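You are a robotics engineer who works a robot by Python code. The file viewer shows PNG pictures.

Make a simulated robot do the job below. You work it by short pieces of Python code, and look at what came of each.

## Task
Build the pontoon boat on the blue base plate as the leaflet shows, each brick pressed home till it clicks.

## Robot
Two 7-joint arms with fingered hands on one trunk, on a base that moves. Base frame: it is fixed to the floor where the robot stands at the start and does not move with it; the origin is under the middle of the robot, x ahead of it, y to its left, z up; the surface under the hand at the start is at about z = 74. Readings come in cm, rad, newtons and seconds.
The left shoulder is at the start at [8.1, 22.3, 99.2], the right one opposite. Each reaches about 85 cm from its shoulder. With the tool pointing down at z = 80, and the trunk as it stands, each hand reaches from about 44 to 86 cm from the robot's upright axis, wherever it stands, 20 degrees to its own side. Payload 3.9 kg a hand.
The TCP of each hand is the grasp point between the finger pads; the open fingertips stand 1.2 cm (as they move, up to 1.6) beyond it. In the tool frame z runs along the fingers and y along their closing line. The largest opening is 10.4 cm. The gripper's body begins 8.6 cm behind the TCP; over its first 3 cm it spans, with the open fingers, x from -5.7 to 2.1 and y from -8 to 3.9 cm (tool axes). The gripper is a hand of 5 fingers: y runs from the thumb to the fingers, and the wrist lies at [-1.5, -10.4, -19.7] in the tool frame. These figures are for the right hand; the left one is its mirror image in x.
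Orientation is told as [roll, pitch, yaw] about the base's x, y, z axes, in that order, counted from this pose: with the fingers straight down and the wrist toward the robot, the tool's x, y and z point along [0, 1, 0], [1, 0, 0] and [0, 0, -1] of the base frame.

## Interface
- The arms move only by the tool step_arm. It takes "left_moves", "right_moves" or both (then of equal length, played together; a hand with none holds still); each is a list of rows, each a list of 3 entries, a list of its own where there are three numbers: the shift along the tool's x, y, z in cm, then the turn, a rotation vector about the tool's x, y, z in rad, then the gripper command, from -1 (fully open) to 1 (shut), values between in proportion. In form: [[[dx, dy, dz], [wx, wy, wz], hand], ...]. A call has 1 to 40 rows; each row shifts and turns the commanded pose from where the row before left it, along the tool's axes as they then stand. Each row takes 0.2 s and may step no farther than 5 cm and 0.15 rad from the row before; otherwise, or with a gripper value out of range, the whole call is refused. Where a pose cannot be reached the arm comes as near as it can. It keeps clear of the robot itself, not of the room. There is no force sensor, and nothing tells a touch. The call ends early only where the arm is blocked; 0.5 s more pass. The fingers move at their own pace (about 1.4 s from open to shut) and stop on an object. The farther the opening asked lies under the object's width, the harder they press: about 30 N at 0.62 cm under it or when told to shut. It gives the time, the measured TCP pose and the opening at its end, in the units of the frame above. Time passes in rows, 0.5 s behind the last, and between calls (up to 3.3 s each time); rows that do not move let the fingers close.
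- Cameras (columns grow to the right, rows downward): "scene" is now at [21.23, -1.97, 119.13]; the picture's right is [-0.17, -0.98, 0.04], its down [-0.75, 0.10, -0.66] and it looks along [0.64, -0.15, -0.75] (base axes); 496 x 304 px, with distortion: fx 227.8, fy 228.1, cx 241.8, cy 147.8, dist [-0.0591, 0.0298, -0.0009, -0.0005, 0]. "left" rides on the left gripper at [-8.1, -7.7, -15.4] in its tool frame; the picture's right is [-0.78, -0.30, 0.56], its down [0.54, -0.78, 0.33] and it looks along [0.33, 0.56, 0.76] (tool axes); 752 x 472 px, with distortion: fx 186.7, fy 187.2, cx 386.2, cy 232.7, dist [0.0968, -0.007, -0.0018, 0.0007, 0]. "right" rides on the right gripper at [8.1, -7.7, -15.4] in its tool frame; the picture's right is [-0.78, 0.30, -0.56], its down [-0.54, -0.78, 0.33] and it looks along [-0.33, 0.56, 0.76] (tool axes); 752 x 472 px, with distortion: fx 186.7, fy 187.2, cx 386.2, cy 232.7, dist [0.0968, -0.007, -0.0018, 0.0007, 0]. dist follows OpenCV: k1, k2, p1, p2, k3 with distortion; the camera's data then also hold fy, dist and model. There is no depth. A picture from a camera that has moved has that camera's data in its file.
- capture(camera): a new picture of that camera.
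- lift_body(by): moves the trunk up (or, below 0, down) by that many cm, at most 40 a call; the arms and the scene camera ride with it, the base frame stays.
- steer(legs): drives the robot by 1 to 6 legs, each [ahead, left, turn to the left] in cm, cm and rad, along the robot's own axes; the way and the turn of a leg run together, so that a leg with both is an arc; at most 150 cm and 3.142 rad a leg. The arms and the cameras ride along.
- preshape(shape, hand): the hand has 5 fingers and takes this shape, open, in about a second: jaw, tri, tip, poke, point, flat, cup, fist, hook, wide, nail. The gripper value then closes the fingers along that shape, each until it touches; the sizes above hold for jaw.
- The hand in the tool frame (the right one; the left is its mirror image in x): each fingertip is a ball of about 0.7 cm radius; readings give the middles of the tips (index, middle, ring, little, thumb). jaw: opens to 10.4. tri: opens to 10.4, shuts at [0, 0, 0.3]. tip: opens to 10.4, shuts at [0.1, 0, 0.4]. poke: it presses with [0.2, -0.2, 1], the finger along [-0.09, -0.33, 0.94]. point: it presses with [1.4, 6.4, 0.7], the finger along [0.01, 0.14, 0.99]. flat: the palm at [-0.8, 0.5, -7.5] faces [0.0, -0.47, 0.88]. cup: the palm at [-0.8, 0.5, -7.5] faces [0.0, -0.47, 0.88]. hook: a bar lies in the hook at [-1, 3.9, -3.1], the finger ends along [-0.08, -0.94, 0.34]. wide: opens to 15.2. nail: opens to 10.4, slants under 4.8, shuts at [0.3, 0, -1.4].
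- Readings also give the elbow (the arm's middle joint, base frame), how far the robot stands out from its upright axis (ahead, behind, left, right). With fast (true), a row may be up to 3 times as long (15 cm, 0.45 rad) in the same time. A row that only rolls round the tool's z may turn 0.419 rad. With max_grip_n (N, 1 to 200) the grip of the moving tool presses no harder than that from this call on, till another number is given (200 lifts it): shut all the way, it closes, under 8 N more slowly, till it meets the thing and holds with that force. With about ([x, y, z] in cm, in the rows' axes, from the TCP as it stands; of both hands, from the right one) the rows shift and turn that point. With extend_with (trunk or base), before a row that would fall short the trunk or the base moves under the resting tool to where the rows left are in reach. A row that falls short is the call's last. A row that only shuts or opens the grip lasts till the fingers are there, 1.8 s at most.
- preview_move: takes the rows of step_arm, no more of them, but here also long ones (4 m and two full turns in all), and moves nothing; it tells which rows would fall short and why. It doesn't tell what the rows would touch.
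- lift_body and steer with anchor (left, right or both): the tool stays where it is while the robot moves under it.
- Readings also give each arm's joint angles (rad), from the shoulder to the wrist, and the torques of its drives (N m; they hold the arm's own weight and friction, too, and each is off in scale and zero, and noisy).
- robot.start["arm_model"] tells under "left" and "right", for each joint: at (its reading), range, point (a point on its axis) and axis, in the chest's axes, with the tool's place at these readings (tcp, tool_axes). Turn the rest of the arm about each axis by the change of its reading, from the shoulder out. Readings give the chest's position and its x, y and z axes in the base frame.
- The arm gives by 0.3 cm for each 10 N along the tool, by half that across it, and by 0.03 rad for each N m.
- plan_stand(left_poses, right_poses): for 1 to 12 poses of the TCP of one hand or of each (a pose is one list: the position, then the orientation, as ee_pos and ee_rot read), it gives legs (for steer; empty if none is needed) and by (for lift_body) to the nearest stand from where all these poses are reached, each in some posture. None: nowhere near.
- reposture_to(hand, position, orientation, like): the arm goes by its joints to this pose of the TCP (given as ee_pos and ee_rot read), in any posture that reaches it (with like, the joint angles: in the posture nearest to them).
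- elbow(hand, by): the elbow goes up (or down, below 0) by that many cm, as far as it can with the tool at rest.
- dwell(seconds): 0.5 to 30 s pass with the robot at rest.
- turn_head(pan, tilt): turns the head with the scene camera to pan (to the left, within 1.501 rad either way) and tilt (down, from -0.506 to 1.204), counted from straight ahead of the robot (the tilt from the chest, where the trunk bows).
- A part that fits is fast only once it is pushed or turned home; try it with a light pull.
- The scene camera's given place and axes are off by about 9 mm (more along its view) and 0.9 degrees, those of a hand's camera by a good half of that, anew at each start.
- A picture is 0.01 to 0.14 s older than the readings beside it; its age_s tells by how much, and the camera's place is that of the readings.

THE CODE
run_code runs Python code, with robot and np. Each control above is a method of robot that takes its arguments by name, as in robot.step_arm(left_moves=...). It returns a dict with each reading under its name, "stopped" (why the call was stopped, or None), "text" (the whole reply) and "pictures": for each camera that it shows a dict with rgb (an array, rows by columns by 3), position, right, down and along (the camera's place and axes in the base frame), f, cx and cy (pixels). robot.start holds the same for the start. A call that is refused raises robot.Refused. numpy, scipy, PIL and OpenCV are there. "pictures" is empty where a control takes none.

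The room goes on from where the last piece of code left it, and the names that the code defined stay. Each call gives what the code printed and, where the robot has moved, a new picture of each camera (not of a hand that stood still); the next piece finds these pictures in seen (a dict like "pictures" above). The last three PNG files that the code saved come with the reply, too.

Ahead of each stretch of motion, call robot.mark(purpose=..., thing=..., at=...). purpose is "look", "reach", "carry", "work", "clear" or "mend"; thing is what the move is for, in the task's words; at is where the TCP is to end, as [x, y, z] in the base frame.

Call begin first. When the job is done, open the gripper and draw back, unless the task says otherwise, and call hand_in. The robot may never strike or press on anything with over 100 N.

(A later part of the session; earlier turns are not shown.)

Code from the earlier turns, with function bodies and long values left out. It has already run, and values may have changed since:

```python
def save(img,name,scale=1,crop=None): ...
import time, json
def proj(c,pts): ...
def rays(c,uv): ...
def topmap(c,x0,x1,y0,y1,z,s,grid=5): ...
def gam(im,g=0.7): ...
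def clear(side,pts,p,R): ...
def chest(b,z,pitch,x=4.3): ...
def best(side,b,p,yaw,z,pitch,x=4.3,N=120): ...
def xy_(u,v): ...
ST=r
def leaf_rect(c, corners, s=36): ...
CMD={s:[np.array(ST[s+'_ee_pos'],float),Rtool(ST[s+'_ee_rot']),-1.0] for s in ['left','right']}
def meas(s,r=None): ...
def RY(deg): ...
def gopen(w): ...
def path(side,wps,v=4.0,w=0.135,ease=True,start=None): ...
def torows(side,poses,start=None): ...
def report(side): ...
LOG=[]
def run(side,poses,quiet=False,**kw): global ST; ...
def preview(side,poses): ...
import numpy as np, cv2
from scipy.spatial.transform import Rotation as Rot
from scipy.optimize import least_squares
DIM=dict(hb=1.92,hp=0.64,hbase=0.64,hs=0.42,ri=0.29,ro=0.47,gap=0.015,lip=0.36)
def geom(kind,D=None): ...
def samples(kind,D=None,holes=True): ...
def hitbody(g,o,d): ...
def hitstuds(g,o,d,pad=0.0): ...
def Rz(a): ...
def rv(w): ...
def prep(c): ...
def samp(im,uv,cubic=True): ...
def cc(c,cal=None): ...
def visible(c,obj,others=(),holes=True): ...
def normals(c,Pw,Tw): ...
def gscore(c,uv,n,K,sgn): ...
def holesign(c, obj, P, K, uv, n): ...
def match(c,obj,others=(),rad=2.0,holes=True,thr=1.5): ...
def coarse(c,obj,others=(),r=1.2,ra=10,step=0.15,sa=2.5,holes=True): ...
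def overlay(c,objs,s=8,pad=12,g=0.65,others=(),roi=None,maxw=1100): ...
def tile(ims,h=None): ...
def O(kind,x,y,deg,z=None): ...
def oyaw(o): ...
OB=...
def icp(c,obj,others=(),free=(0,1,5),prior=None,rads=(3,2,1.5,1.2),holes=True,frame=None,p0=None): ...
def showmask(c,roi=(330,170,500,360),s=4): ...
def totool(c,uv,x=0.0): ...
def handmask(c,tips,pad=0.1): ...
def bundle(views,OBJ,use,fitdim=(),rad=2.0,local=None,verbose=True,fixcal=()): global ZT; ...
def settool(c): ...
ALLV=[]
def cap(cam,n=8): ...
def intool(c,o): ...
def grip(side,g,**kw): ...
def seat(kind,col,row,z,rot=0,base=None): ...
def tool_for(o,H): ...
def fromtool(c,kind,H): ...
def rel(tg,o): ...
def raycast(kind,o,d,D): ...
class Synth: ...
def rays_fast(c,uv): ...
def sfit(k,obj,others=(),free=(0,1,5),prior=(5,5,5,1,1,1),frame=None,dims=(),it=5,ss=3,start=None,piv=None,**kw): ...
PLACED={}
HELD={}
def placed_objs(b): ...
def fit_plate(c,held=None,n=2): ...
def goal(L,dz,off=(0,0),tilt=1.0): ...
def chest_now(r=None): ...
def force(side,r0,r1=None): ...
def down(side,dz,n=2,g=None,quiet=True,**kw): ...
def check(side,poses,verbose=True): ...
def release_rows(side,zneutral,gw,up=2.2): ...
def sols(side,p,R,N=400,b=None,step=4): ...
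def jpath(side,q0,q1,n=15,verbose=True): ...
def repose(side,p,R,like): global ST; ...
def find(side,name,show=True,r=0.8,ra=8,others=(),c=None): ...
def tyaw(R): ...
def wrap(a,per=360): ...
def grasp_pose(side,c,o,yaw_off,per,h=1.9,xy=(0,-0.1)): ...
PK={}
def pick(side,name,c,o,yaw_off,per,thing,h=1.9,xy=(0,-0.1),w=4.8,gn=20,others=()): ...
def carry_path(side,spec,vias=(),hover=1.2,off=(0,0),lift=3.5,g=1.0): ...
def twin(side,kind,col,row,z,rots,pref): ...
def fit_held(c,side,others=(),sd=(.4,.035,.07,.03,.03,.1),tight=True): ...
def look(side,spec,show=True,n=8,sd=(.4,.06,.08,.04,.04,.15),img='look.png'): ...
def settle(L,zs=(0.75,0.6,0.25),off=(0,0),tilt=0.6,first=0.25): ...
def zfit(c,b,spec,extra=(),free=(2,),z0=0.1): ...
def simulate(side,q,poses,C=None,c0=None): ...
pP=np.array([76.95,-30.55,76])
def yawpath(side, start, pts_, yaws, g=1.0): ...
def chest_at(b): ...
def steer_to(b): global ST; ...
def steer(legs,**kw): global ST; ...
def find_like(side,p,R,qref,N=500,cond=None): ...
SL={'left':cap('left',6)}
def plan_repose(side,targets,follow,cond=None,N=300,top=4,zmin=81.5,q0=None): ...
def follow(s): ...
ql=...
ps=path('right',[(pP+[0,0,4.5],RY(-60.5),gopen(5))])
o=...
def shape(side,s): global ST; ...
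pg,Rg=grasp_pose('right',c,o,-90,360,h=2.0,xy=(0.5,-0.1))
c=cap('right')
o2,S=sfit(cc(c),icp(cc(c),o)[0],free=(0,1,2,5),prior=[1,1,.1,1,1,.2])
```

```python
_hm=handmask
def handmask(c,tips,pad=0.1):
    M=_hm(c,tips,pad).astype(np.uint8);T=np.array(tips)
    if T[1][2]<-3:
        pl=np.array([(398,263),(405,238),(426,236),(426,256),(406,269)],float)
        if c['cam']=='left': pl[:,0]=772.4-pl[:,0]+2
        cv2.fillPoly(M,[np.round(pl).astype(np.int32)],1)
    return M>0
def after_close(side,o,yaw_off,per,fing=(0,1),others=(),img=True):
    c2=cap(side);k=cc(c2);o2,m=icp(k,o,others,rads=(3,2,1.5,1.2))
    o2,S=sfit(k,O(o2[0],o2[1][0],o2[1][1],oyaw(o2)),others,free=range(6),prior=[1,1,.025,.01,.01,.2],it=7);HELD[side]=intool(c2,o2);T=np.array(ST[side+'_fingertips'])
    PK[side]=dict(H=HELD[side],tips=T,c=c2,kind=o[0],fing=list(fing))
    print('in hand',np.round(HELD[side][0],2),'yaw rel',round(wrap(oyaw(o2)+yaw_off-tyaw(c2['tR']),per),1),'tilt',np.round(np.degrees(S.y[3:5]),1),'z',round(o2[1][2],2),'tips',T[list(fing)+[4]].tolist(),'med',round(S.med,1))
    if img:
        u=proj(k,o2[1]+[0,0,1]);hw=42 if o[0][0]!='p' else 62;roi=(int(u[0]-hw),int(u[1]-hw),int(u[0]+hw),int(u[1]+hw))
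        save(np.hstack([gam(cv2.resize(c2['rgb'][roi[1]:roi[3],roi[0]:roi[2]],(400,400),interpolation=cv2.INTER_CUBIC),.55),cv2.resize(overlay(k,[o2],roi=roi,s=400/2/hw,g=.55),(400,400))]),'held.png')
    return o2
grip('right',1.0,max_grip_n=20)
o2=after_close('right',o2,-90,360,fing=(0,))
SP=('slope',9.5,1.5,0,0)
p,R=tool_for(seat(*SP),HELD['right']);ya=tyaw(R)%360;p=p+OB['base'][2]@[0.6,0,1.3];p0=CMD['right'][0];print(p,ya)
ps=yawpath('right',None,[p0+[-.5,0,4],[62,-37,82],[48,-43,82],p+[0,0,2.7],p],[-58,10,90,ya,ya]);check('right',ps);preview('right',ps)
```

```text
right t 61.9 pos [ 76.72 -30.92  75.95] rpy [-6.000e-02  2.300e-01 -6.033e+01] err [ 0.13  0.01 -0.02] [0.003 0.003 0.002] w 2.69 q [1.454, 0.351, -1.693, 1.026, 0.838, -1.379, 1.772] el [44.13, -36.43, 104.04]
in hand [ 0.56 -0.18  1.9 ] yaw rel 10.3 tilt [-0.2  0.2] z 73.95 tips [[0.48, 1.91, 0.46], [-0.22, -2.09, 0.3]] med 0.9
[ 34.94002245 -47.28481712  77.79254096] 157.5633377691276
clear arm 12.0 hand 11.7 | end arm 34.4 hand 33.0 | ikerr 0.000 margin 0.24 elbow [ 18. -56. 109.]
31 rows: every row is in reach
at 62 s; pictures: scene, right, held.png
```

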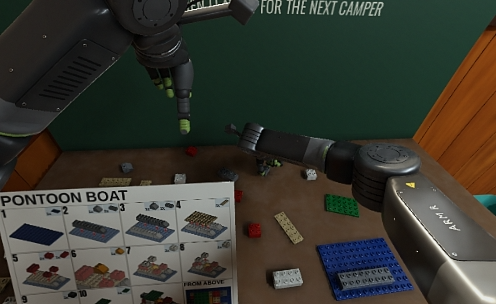

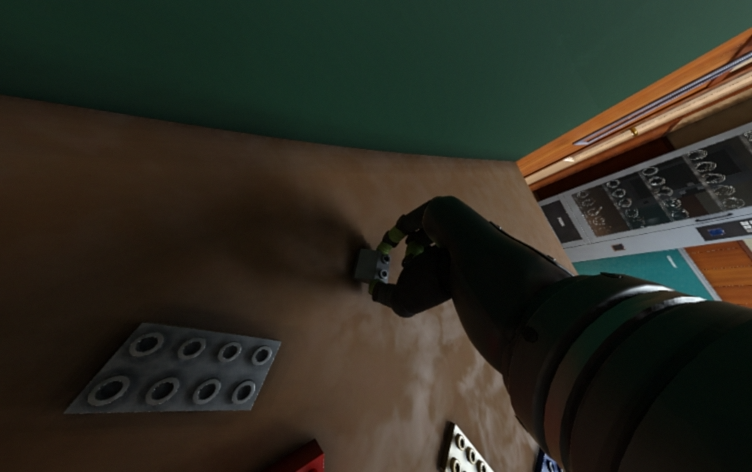

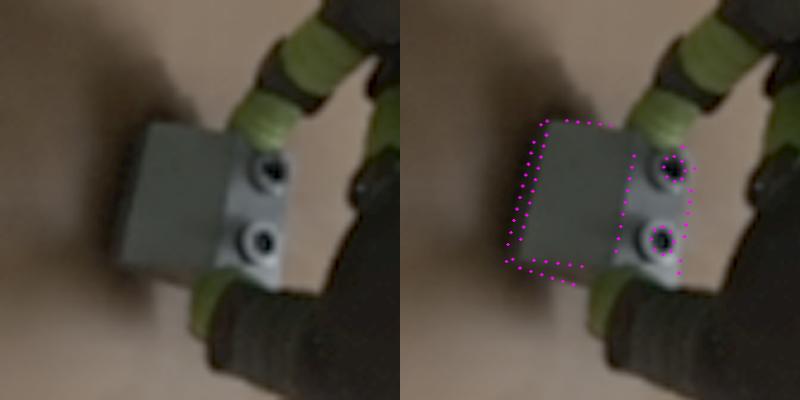

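```python
robot.mark(purpose='carry',thing='grey slope brick',at=tool_for(seat(*SP),HELD['right'])[0].tolist())
run('right',ps[:2],max_grip_n=10)
c=cap('right');o,Sh=fit_held(c,'right',sd=(.4,.1,.1,.1,.1,.3));HELD['right']=intool(c,o)
print(np.round(HELD['right'][0],2),np.round(Rot.from_matrix(o[2]).as_euler('xyz',degrees=True),1),tyaw(c['tR']),c['tips'][[0,4]].tolist(),Sh.med)
save(overlay(cc(c),[o],roi=(340,220,440,320),s=5),'a.png')
```

```text
right t 62.8 pos [ 75.69 -31.16  80.29] rpy [  0.11   0.23 -53.74] err [ 0.01 -0.18  0.03] [0.004 0.001 0.003] w 2.57 q [1.517, 0.456, -1.667, 1.216, 0.843, -1.414, 1.696] el [43.38, -39.31, 106.03]
[ 0.62 -0.09  1.86] [-0.9  0.4 30.8] -53.77186289524883 [[-0.03, 1.86, 0.42], [0.27, -2.15, 0.25]] 1.1330626857011357
at 63 s; pictures: scene, right, a.png
```

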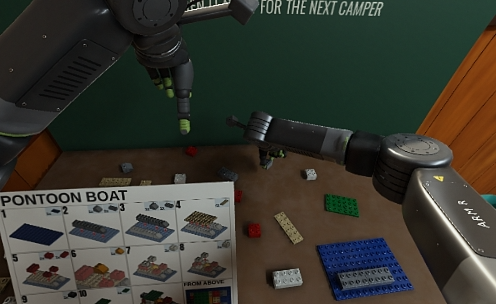

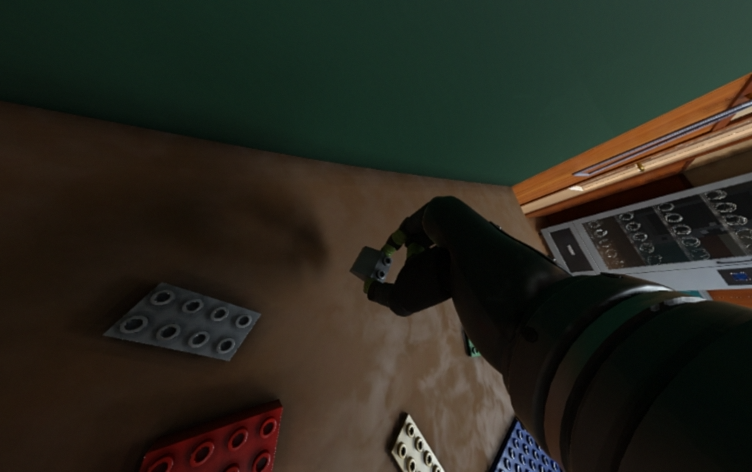

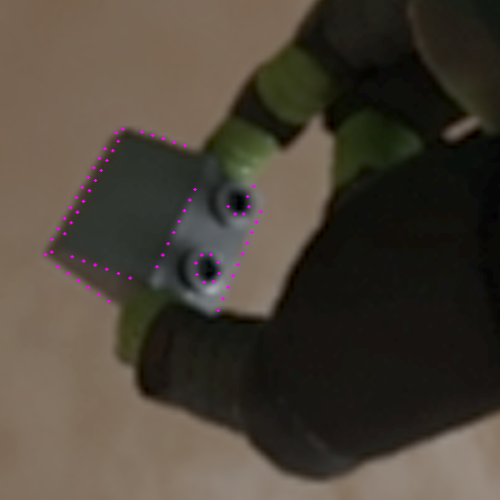

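```python
PK['right']['H']=(PK['right']['H'][0],HELD['right'][1])
p,R=tool_for(seat(*SP),HELD['right']);ya=168;p=p+OB['base'][2]@[0.8,0,1.4]
ps=yawpath('right',None,[[62,-37,82],[48,-43,82],p+[0,0,2.7],p],[10,90,ya,ya]);check('right',ps)
if preview('right',ps):
    run('right',ps);FREE=LOG[-1][3]
    L=look('right',SP,sd=(.4,.08,.08,.15,.15,.5))
```

```text
clear arm 12.6 hand 11.7 | end arm 32.6 hand 32.1 | ikerr 0.000 margin 0.19 elbow [ 18. -55. 109.]
31 rows: every row is in reach
right t 69.6 pos [ 34.87 -47.57  77.82] rpy [ -0.17  -0.17 168.05] err [ 0.06 -0.15 -0.03] [0.004 0.002 0.001] w 2.54 q [1.438, 1.395, -1.744, 1.838, 1.744, -1.761, -2.627] el [18.22, -55.57, 108.51]
offset [1.046 0.074 1.426] deg [-0.44 -0.08 -0.09] | if centred z=0.27 [ 0.52 -0.49] | in hand [ 0.5  -0.2   1.84] med 1.7 | plate [ 39.55 -41.36  74.02] -102.21 3.3 | camTCP [ 34.83 -47.45  77.93] | tips [[-0.03, 1.86, 0.42], [-0.92, -0.17, -5.89], [-0.05, -2.24, 0.28]]
at 70 s; pictures: scene, right, look.png
```

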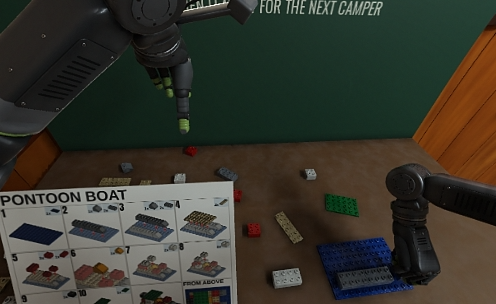

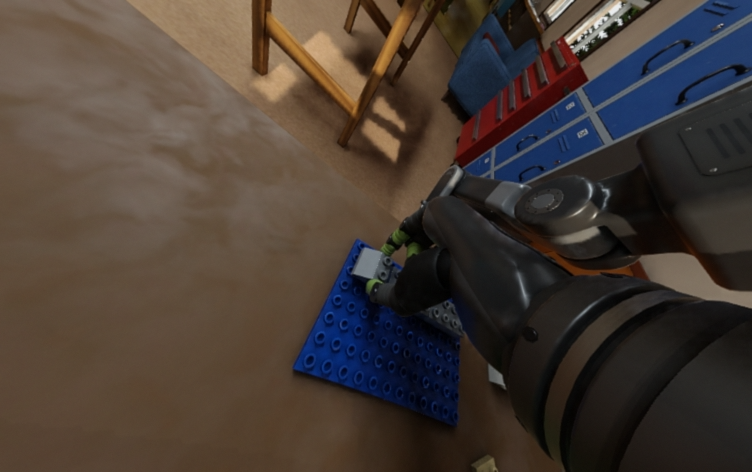

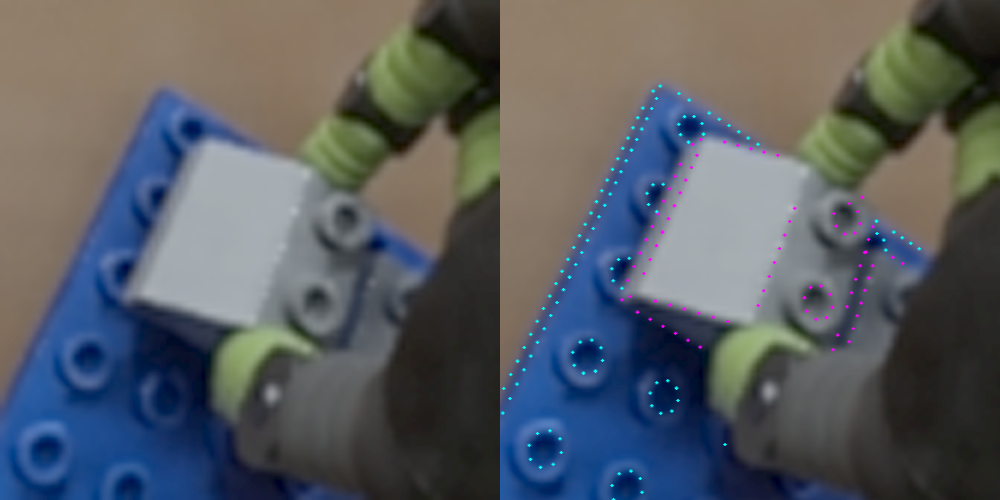

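```python
robot.mark(purpose='work',thing='grey slope brick',at=goal(L,0)[0].tolist())
settle(L,zs=(0.85,0.62,0.3),off=(0.02,0))
L=look('right',SP,sd=(.4,.08,.08,.1,.1,.4));print(force('right',FREE)[0],zfit(L['c'],L['b'],SP,z0=0.3))
```

```text
right t 70.5 pos [ 34.88 -46.47  76.94] rpy [-1.1000e-01  4.6000e-01  1.6805e+02] err [-0.07 -0.06  0.22] [ 0.    -0.004 -0.001] w 2.6 q [1.419, 1.375, -1.749, 1.85, 1.737, -1.724, -2.599] el [18.86, -55.31, 108.41]
offset [0.022 0.025 0.455] deg [-0.25 -1.07  0.42] | if centred z=0.40 [-0.  0.] | in hand [ 0.46 -0.12  1.89] med 1.8 | plate [ 39.38 -41.28  73.9 ] -102.09 3.4 | camTCP [ 34.89 -46.42  76.9 ] | tips [[-0.03, 1.86, 0.42], [-0.92, -0.17, -5.89], [-0.07, -2.12, 0.36]]
[-0.5  0.5 -6.1] (array([0.401]), np.float64(1.9))
at 71 s; pictures: scene, right, look.png
```

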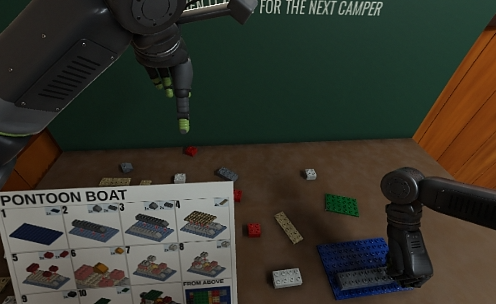

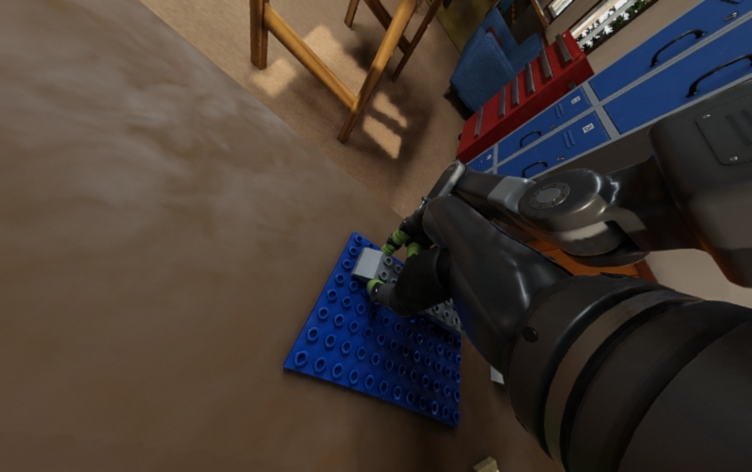

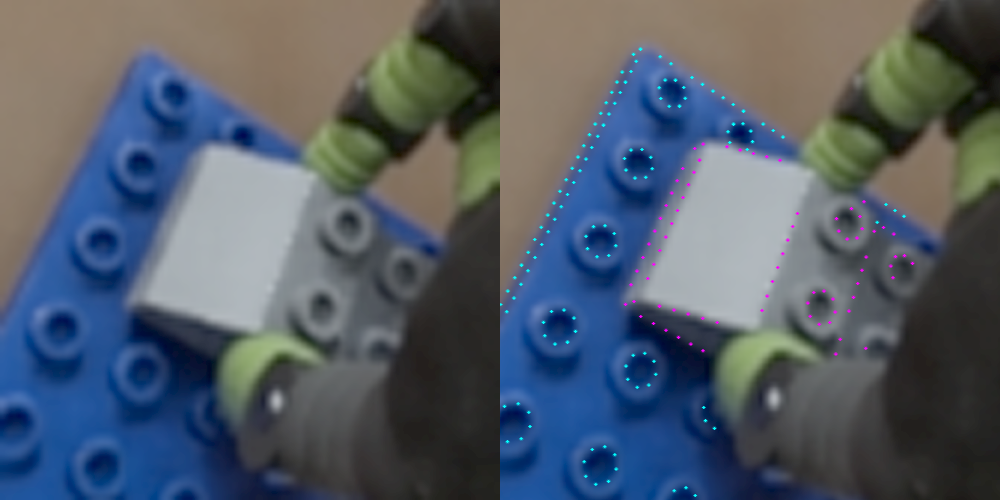

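```python
def verify(side,spec,img=True):
    c=cap(side);b,S=fit_plate(c,seat(*spec));OB['base']=O('base',b[1][0],b[1][1],oyaw(b));z=zfit(c,b,spec,free=(2,3,4));tg=seat(*spec,base=b)
    print('F',force(side,FREE)[0],'z,tilt',z,'in hand',np.round(intool(c,tg)[0],2),'tips',c['tips'][[0,1,4]].tolist(),'plate',np.round(b[1],2),round(oyaw(b),2))
    if img:
        k=cc(c);u=proj(k,tg[1]+[0,0,1]);hw=48 if spec[0][0]!='p' else 66;roi=(int(u[0]-hw),int(u[1]-hw),int(u[0]+hw),int(u[1]+hw))
        save(np.hstack([gam(cv2.resize(c['rgb'][roi[1]:roi[3],roi[0]:roi[2]],(480,480),interpolation=cv2.INTER_CUBIC),.6),cv2.resize(overlay(k,[tg],others=placed_objs(b),roi=roi,s=480/2/hw,g=.6),(480,480))]),'look.png')
    return c,b,z
down('right',1.15,n=4,quiet=False,max_grip_n=200)
c,b,z=verify('right',SP)
```

```text
right t 71.7 pos [ 35.03 -46.5   76.4 ] rpy [-1.1000e-01  5.2000e-01  1.6816e+02] err [ 0.08 -0.09  0.83] [ 0.    -0.005  0.001] w 2.22 q [1.477, 1.367, -1.829, 1.838, 1.742, -1.698, -2.611] el [19.24, -55.11, 108.4]
F [  0.1   3.3 -25.6] z,tilt (array([ 0.071, -0.014,  0.017]), np.float64(1.8)) in hand [ 0.45 -0.02  1.86] tips [[-0.03, 1.86, 0.42], [-0.92, -0.17, -5.89], [0.03, -2.05, 0.29]] plate [ 39.35 -41.38  73.9 ] -102.0
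at 72 s; pictures: scene, right, look.png
```

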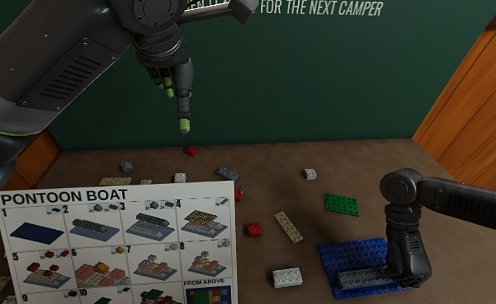

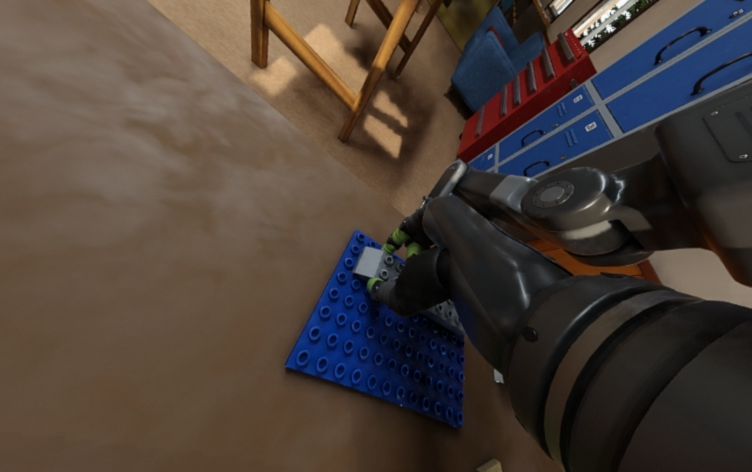

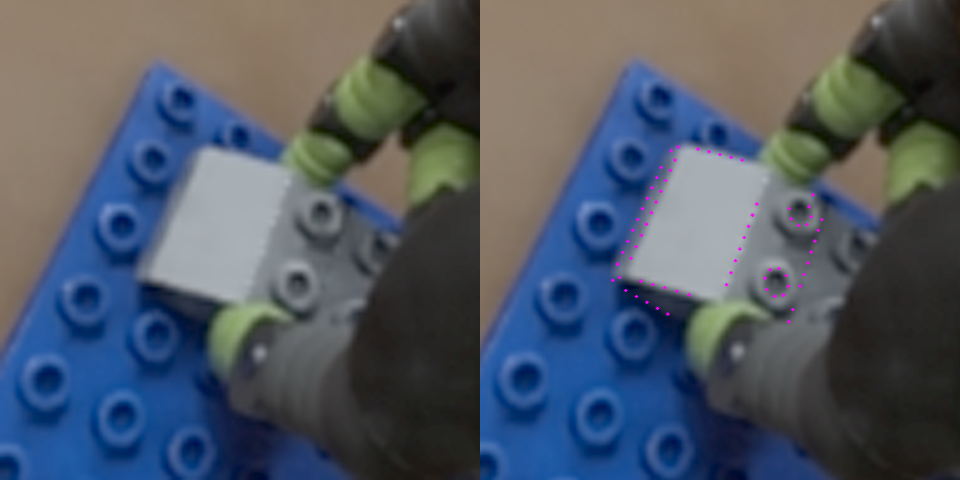

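```python
print(zfit(c,b,SP));PLACED['s1']=SP
OB['gB']=O('b24',78.4,-17.9,36.9)
robot.mark(purpose='clear',thing='grey slope brick',at=[36,-47,82])
rel_=release_rows('right',76.5,4.6)
ps=path('right',[(rel_[-1][0]+[0.2,0,3.5],rel_[-1][1],gopen(5)),([42,-43,84],RY(135),gopen(7))],start=rel_[-1])
ps2=path('right',[(rel_[-1][0]+[0.2,0,3.5],rel_[-1][1],gopen(5)),([52,-36,84],RY(100),gopen(8)),([78.4,-17.9,81],RY(37),-1)],start=rel_[-1])
check('right',ps2)
if preview('right',rel_+ps2):
    run('right',rel_+ps2[:3],quiet=True)
    robot.mark(purpose='reach',thing='grey 2x4 brick',at=[78.4,-17.9,76])
    run('right',ps2[3:]);shape('right','tri');c,o=find('right','gB')
```

```text
(array([0.048]), np.float64(1.9))
clear arm 14.2 hand 9.3 | end arm 14.2 hand 10.8 | ikerr 0.000 margin 0.19 elbow [ 45. -37. 109.]
23 rows: every row is in reach
right t 77.9 pos [ 78.35 -17.77  81.08] rpy [ 0.34  0.06 37.24] err [-0.05  0.13  0.08] [0.004 0.004 0.004] w 9.68 q [1.625, 0.391, -1.859, 1.049, 1.836, -0.651, -0.225] el [44.33, -37.96, 108.64]
[[0.79, 5.86, 0.18], [-0.8, 5.41, 0.41], [-2.47, -0.67, -5.6], [-3.57, -0.82, -6.2], [-0.02, -6.05, 0.11]] 9.92
gB [ 78.66 -17.93  73.96] 37.0 med 1.7 rms 0.33
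at 79 s; pictures: scene, right, find.png
```

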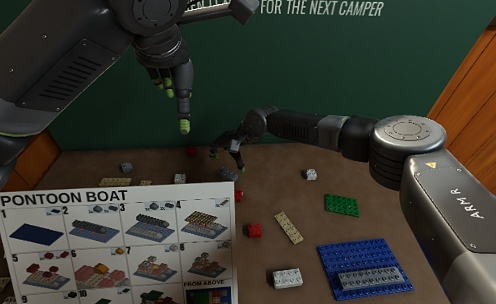

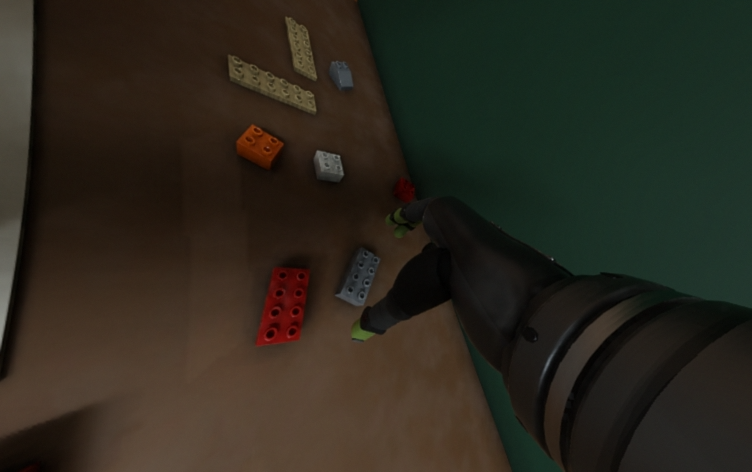

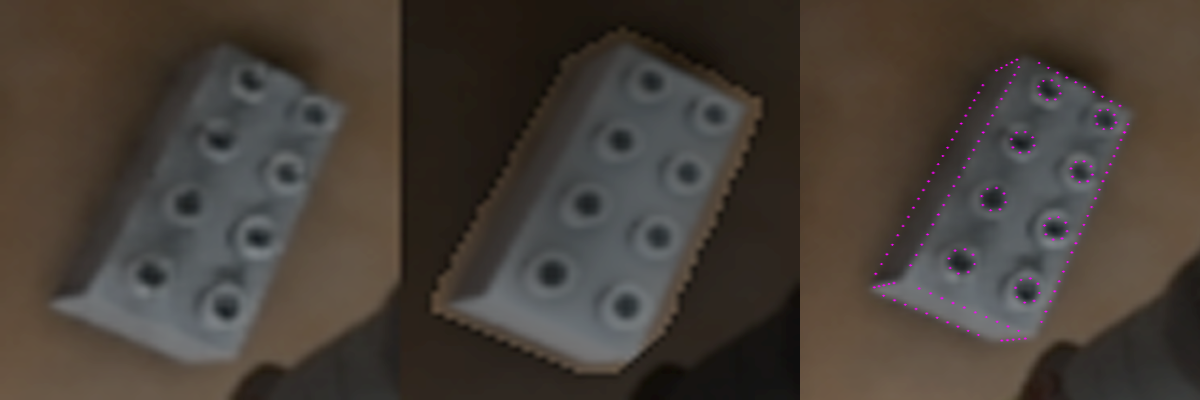

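```python
def pick(side,c,o,yaw_off,per,h=2.03,xy=(0,-0.1),w=4.8,gn=20,fing=(0,1),others=(),wtop=None):
    pg,Rg=grasp_pose(side,c,o,yaw_off,per,h,xy)
    pg[2]+=0.4*(c['tp'][2]-0.5*(c['ee'][0][2]+c['cmd'][0][2]))
    ps=path(side,[(pg+[0,0,2.2],Rg,gopen(wtop or w)),(pg,Rg,gopen(w))],v=2.5)
    run(side,ps+[(pg,Rg,1.0)],max_grip_n=gn)
    return after_close(side,o,yaw_off,per,fing,others)
pick('right',c,o,0,180,w=8.2,wtop=8.6)
SP=twin('right','b24',2.5,5.5,0,(0,180),78)
ps,p,R=carry_path('right',SP,vias=[([60,-30,81.5],55)],hover=1.1)
print(SP,p,tyaw(R));check('right',ps)
if preview('right',ps) and ST['right_grip_width']>5:
    robot.mark(purpose='carry',thing='grey 2x4 brick',at=tool_for(seat(*SP),HELD['right'])[0].tolist())
    run('right',ps);FREE=LOG[-1][3];L=look('right',SP)
```

```text
right t 81.3 pos [ 78.76 -18.01  76.  ] rpy [ 0.   -0.23 36.67] err [-0.12  0.04  0.03] [ 0.002 -0.003 -0.001] w 5.79 q [1.536, 0.349, -1.874, 0.951, 1.862, -0.578, -0.3] el [44.73, -36.66, 106.1]
in hand [-0.02 -0.18  2.03] yaw rel 0.6 tilt [0.2 0.1] z 73.95 tips [[0.91, 3.49, 0.33], [-0.9, 3.52, 0.39], [-0.02, -3.83, 0.3]] med 1.4
('b24', 2.5, 5.5, 0, 180) [ 43.48552099 -37.17779306  77.73085229] 77.39247253828562
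clear arm 14.1 hand 9.6 | end arm 32.8 hand 19.6 | ikerr 0.000 margin 0.54 elbow [ 16. -55. 110.]
14 rows: every row is in reach
right t 85.5 pos [ 43.5  -37.23  77.67] rpy [ 2.300e-01 -6.000e-02  7.752e+01] err [ 0.01 -0.05 -0.06] [0.002 0.004 0.002] w 5.49 q [1.499, 1.464, -1.831, 1.929, 2.082, -0.911, -1.347] el [15.94, -55.75, 109.23]
offset [ 0.02  -0.274  1.39 ] deg [-0.36 -0.48  0.32] | if centred z=1.07 [-0.13 -0.12] | in hand [ 0.   -0.18  2.04] med 1.9 | plate [ 39.58 -41.49  73.63] -101.87 5.8 | camTCP [ 43.47 -37.24  77.72] | tips [[0.87, 3.4, 0.36], [-0.88, 3.55, 0.46], [-0.02, -3.83, 0.3]]
at 85 s; pictures: scene, right, held.png, look.png
```

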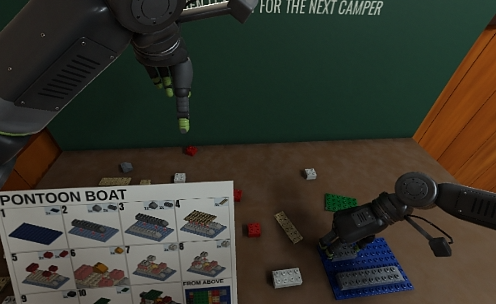

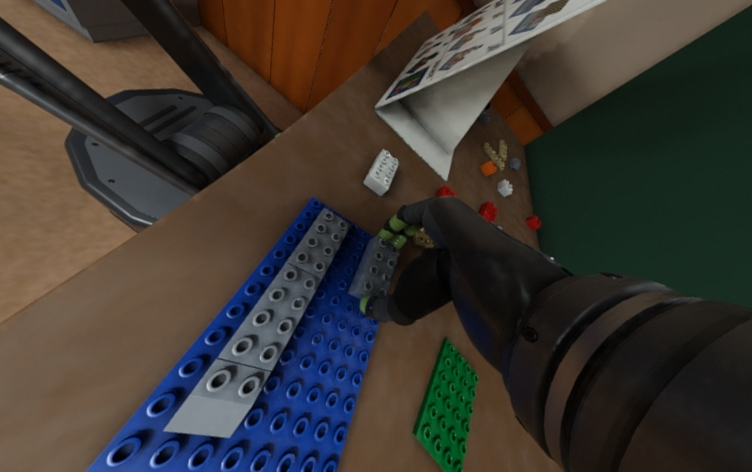

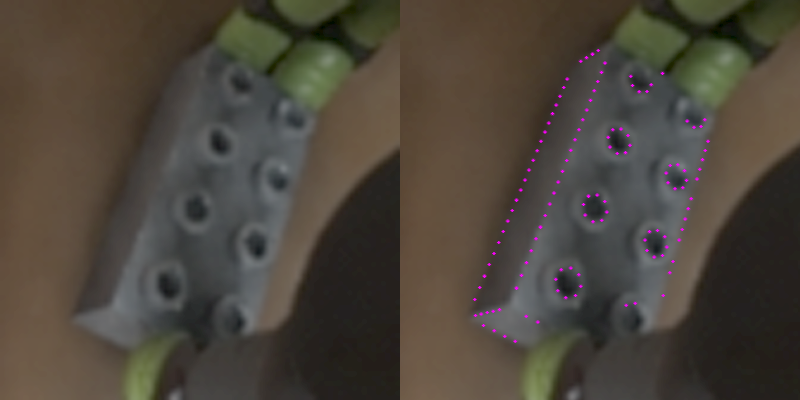

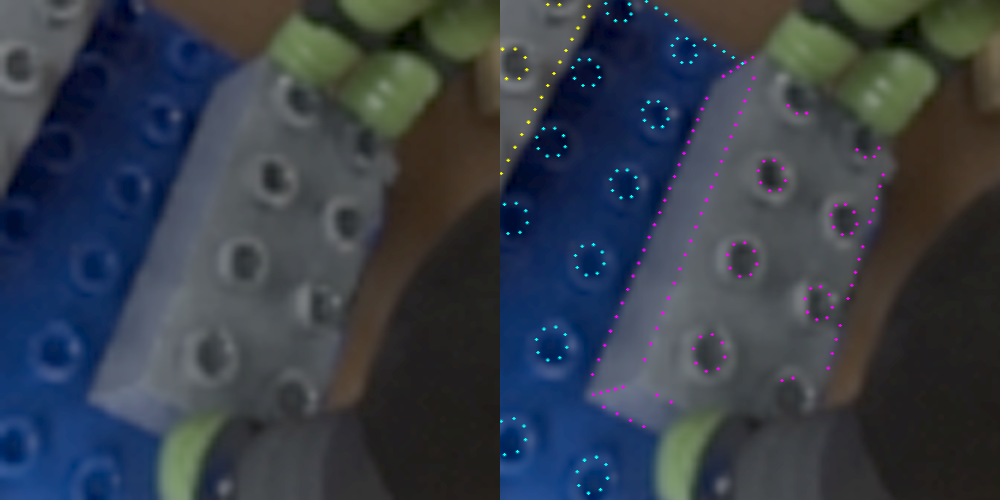

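```python
c=L['c'];k=cc(c);oth=lambda b:placed_objs(b)+[L['o']]
for b0 in [O('base',39.4,-41.4,-102.0),O('base',39.5,-41.6,-102.0),L['b']]:
    b,m=icp(k,b0,oth(b0),free=(0,1,2,5),prior=[1,1,.15,1,1,.05],rads=(5,4,3,2,1.5,1.2));print('icp',b[1],oyaw(b),m['rms'])
    b,S=sfit(k,b,oth(b),free=range(6),prior=[1,1,.3,.003,.003,.05],ss=2,it=12);print(b[1],oyaw(b),S.med,S.cost,S.y[3:5])
save(overlay(k,[b]+oth(b),roi=(80,180,410,472),s=3.6),'a.png')
```

```text
icp [ 39.54253505 -41.63891465  73.95530892] -102.20327732813075 0.2672425708506392
[ 39.54247207 -41.64838314  73.95695448] -102.22073405381938 4.825326968878914 0.9600962637644123 [0.00042101 0.0001491 ]
icp [ 39.54253842 -41.63891019  73.95530826] -102.20329076486337 0.2672612122011748
[ 39.54248296 -41.64838734  73.95691645] -102.22081576110415 4.823149791821536 0.9600141581835994 [0.00041856 0.00014391]
icp [ 39.54329215 -41.64028081  73.95739407] -102.19495173661537 0.25884146204785297
[ 39.543073   -41.65310029  73.94105317] -102.23381423059473 4.75361194052536 0.9557943074249234 [-0.00359291  0.00366148]
at 85 s; pictures: a.png
```

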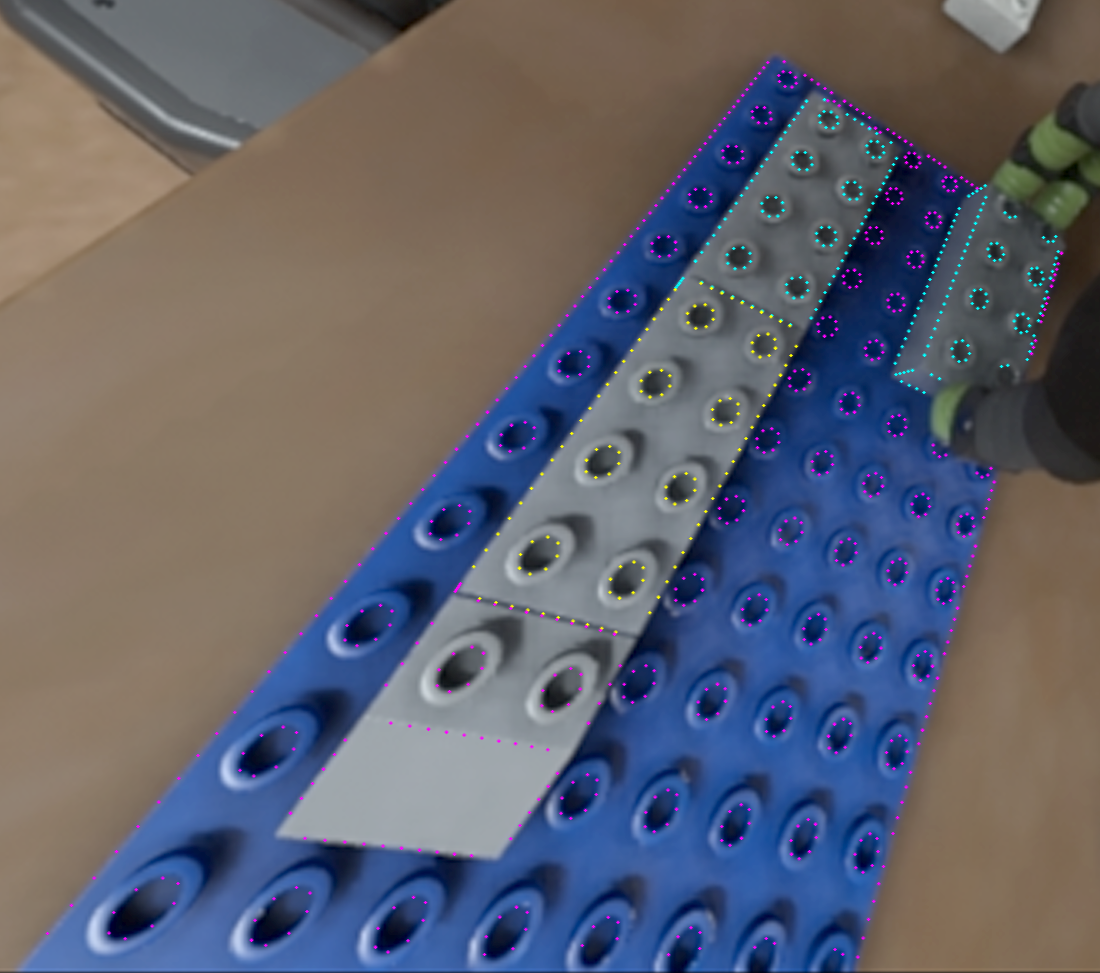

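```python
def fit_plate(c,held=None,b0=None,verbose=False,rads=(4.5,3.5,2.5,2,1.5,1.2)):
    k=cc(c);b0=b0 or OB['base'];b0=O('base',b0[1][0],b0[1][1],oyaw(b0));hl=[held] if held is not None else []
    def ap(x): return ('base',b0[1]+x[:3],rv(x[3:])@b0[2])
    def parts(x): b=ap(x);return [b]+placed_objs(b)
    X=np.zeros(6);fr=[0,1,2,5];sd=np.array([1,1,.1,.05])
    for rad in rads:
        ps_=parts(X);ms=[match(k,o,[q for j,q in enumerate(ps_) if j!=i]+hl,rad,holes=rad<4) for i,o in enumerate(ps_)]
        def res(y):
            x=np.zeros(6);x[fr]=y;return np.concatenate([((proj(k,m['P']@o[2].T+o[1])-m['uv'])*m['n']).sum(1)*m['w'] for o,m in zip(parts(x),ms) if m is not None]+[0.6*y/sd])
        s=least_squares(res,X[fr],loss='soft_l1' if rad>1.6 else 'cauchy',f_scale=0.4);X[fr]=s.x
    rms=np.sqrt(np.minimum(s.fun**2,1).mean())
    ps_=parts(X);Ss=[]
    for i,o in enumerate(ps_):
        if i and (ms[i] is None or len(ms[i]['w'])<25): continue
        S=Synth(k,o,[q for j,q in enumerate(ps_) if j!=i]+hl,ss=2)
        if S.n>150: Ss.append((i,S))
    Pi=np.diag(1/np.array([1,1,.1,.0015,.0015,.05])**2);eps=np.array([.04,.04,.05,.005,.005,.005])
    for it in range(4):
        A=Pi.copy();g=-Pi@X
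        for i,S in Ss:
            a,b_=S.normal_eq(lambda x:(parts(x)[i],DIM),X,eps);A+=a;g+=b_
        dx=np.linalg.solve(A,g)*1.2;X=X+dx
        if np.abs(dx/eps).max()<0.12: break
    S=Ss[0][1];S.rms=rms
    if rms>0.36 or abs(X[2])>0.2 or verbose: print('  plate fit rms %.2f'%rms,np.round(X,3))
    return ap(X),S
t=time.time();OB['base']=O('base',39.5,-41.5,-102)
L=look('right',SP,show=False);print(time.time()-t,zfit(L['c'],L['b'],PLACED['s1']),zfit(L['c'],L['b'],PLACED['gC']),zfit(L['c'],L['b'],PLACED['gA']))
robot.mark(purpose='work',thing='grey 2x4 brick',at=goal(L,0)[0].tolist())
settle(L,zs=(0.7,0.55,0.28),first=0)
L=look('right',SP);print(force('right',FREE)[0],zfit(L['c'],L['b'],SP,z0=0.3))
```

```text
offset [-0.158 -0.295  1.083] deg [-0.11 -0.28  0.64] | if centred z=0.94 [-0.23 -0.23] | in hand [ 0.01 -0.18  2.03] med 1.9 | plate [ 39.54 -41.64  73.97] -102.2 4.9 | camTCP [ 43.47 -37.24  77.72] | tips [[0.87, 3.4, 0.36], [-0.88, 3.55, 0.46], [-0.02, -3.83, 0.3]]
18.20639991760254 (array([0.034]), np.float64(1.5)) (array([0.007]), np.float64(3.7)) (array([0.046]), np.float64(3.2))
right t 86.5 pos [ 43.85 -37.44  77.01] rpy [-3.400e-01 -6.000e-02  7.695e+01] err [ 0.11 -0.04  0.08] [-0.003 -0.004  0.003] w 5.5 q [1.482, 1.454, -1.836, 1.909, 2.087, -0.887, -1.367] el [16.34, -55.96, 108.8]
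offset [-0.024 -0.003  0.355] deg [-0.26  0.21 -0.11] | if centred z=0.38 [-0.01 -0.01] | in hand [ 0.04 -0.17  2.03] med 1.8 | plate [ 39.64 -41.51  74.07] -102.35 5.0 | camTCP [ 43.85 -37.34  77.1 ] | tips [[0.87, 3.4, 0.36], [-0.88, 3.55, 0.46], [-0.02, -3.83, 0.3]]
[ 0.9  0.9 -4. ] (array([0.389]), np.float64(1.8))
at 87 s; pictures: scene, right, look.png
```

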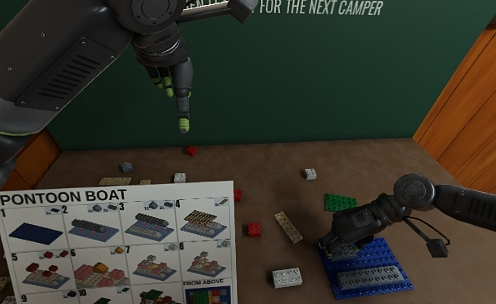

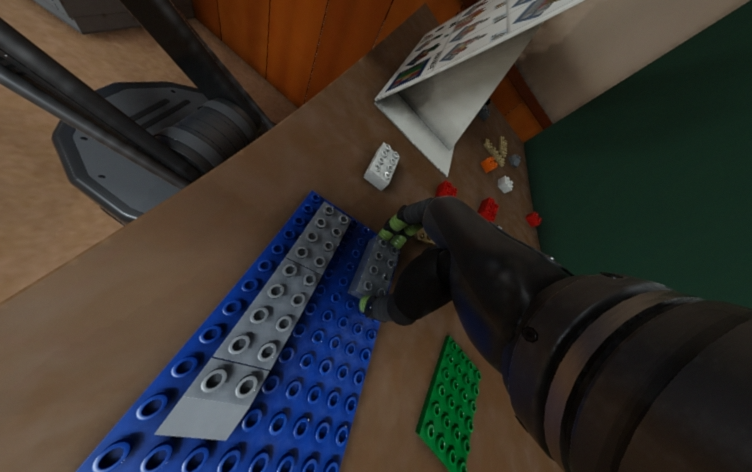

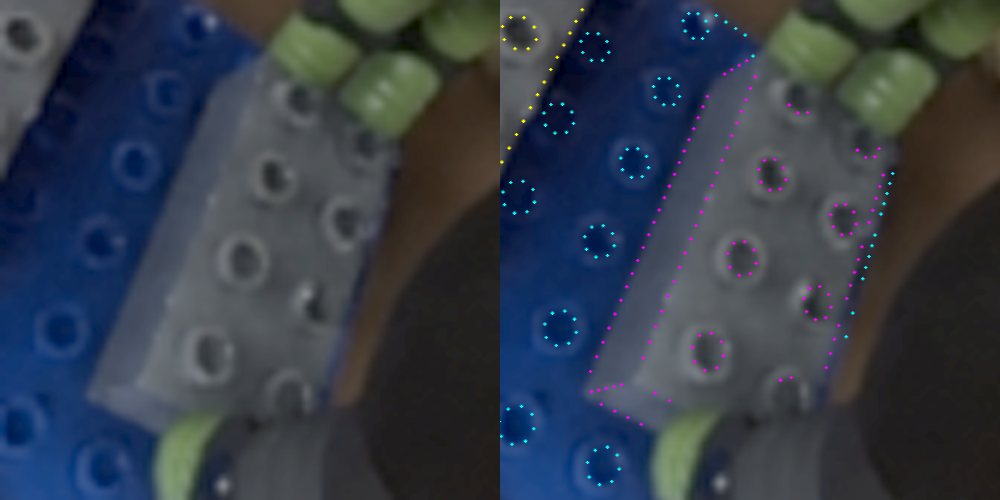

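```python
def press(side,d=1.5,n=4):
    p,R,_=CMD[side]
    return run(side,[(p-[0,0,0.1],R,1)]+[(p-[0,0,0.1+(d-0.1)*(i+1)/n],R,1) for i in range(n)],max_grip_n=200)
def verify(side,spec,img=True):
    c=cap(side);b,S=fit_plate(c,seat(*spec));OB['base']=O('base',b[1][0],b[1][1],oyaw(b));z=zfit(c,b,spec);z3=zfit(c,b,spec,free=(2,3,4));tg=seat(*spec,base=b)
    print('F',force(side,FREE)[0],'z',z,'z,tilt',z3,'in hand',np.round(intool(c,tg)[0],2),'tips',c['tips'][[0,1,4]].tolist(),'plate',np.round(b[1],2),round(oyaw(b),2))
    if img:
        k=cc(c);u=proj(k,tg[1]+[0,0,1]);hw=48 if spec[0][0]!='p' else 66;roi=(int(u[0]-hw),int(u[1]-hw),int(u[0]+hw),int(u[1]+hw))
        save(np.hstack([gam(cv2.resize(c['rgb'][roi[1]:roi[3],roi[0]:roi[2]],(480,480),interpolation=cv2.INTER_CUBIC),.6),cv2.resize(overlay(k,[tg],others=placed_objs(b),roi=roi,s=480/2/hw,g=.6),(480,480))]),'look.png')
    return c,b,z
press('right',1.5)
c,b,z=verify('right',SP)
```

```text
right t 87.8 pos [ 43.89 -37.42  76.47] rpy [-0.34 -0.11 76.83] err [ 0.15 -0.02  1.04] [-0.002 -0.005  0.001] w 5.11 q [1.464, 1.442, -1.834, 1.894, 2.096, -0.874, -1.381] el [16.52, -55.75, 108.67]
F [  3.1   2.4 -25.4] z (array([0.025]), np.float64(1.8)) z,tilt (array([0.029, 0.   , 0.012]), np.float64(1.7)) in hand [ 0.04 -0.24  1.87] tips [[0.87, 3.4, 0.36], [-0.88, 3.42, 0.26], [-0.02, -3.83, 0.3]] plate [ 39.53 -41.74  73.88] -102.45
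at 88 s; pictures: scene, right, look.png
```

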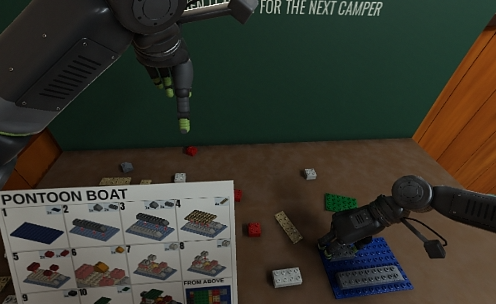

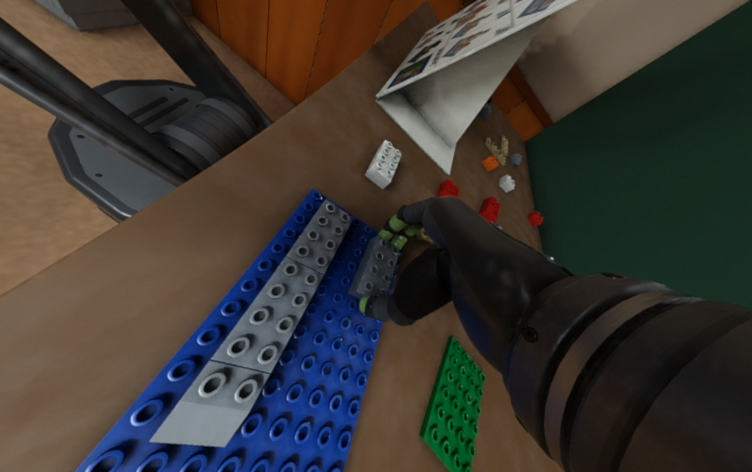

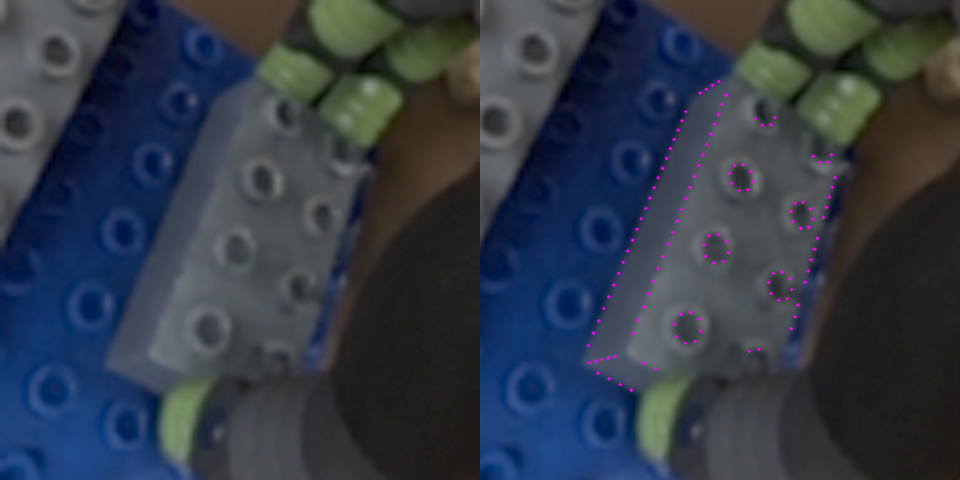

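```python
PLACED['gB']=SP
k=cc(c);b0=np.array(ST['robot x, y, heading']);Qb=Rz(b0[2])
def inrobot(px,y):
    o=Qb.T@(k['position']-[b0[0],b0[1],0]);d=Qb.T@rays(k,[px])[0];return np.round(o+d*(y-o[1])/d[1],1)
for px in [(205,130),(255,120),(268,125),(215,70),(160,5),(190,180),(100,125),(10,55)]: print(px,inrobot(px,0),inrobot(px,-9),inrobot(px,9))
RV=[v for v in ALLV if v['cam']=='right'];v29=[v for v in RV if abs(v['t']-29.5)<.1][0];v79=[v for v in RV if abs(v['t']-79)<.5][0]
im=gam(topmap(cc(SL['left']),50,105,-15,55,75,13),0.55)
save(im,'a.png');save(gam(c['rgb'],.55),'b.png',3,(0,0,330,240))
```

```text
(205, 130) [-4.5  0.  32.9] [ 2.1 -9.  46.1] [-11.2   9.   19.6]
(255, 120) [ 6.5  0.  47.2] [10.7 -9.  57.2] [ 2.3  9.  37.2]
(268, 125) [ 9.2  0.  48.4] [12.8 -9.  58.1] [ 5.6  9.  38.6]
(215, 70) [-0.4  0.  52.8] [ 5.3 -9.  61.6] [-6.1  9.  44. ]
(160, 5) [-6.7  0.  57.2] [ 0.4 -9.  65. ] [-13.8   9.   49.4]
(190, 180) [-12.9   0.   -1.2] [-4.4 -9.  19.5] [-21.4   9.  -22. ]
(100, 125) [-30.7   0.    7.9] [-18.2  -9.   26.6] [-43.1   9.  -10.8]
(10, 55) [-38.7   0.   19.9] [-24.5  -9.   36. ] [-53.    9.    3.8]
at 88 s; pictures: a.png, b.png
```

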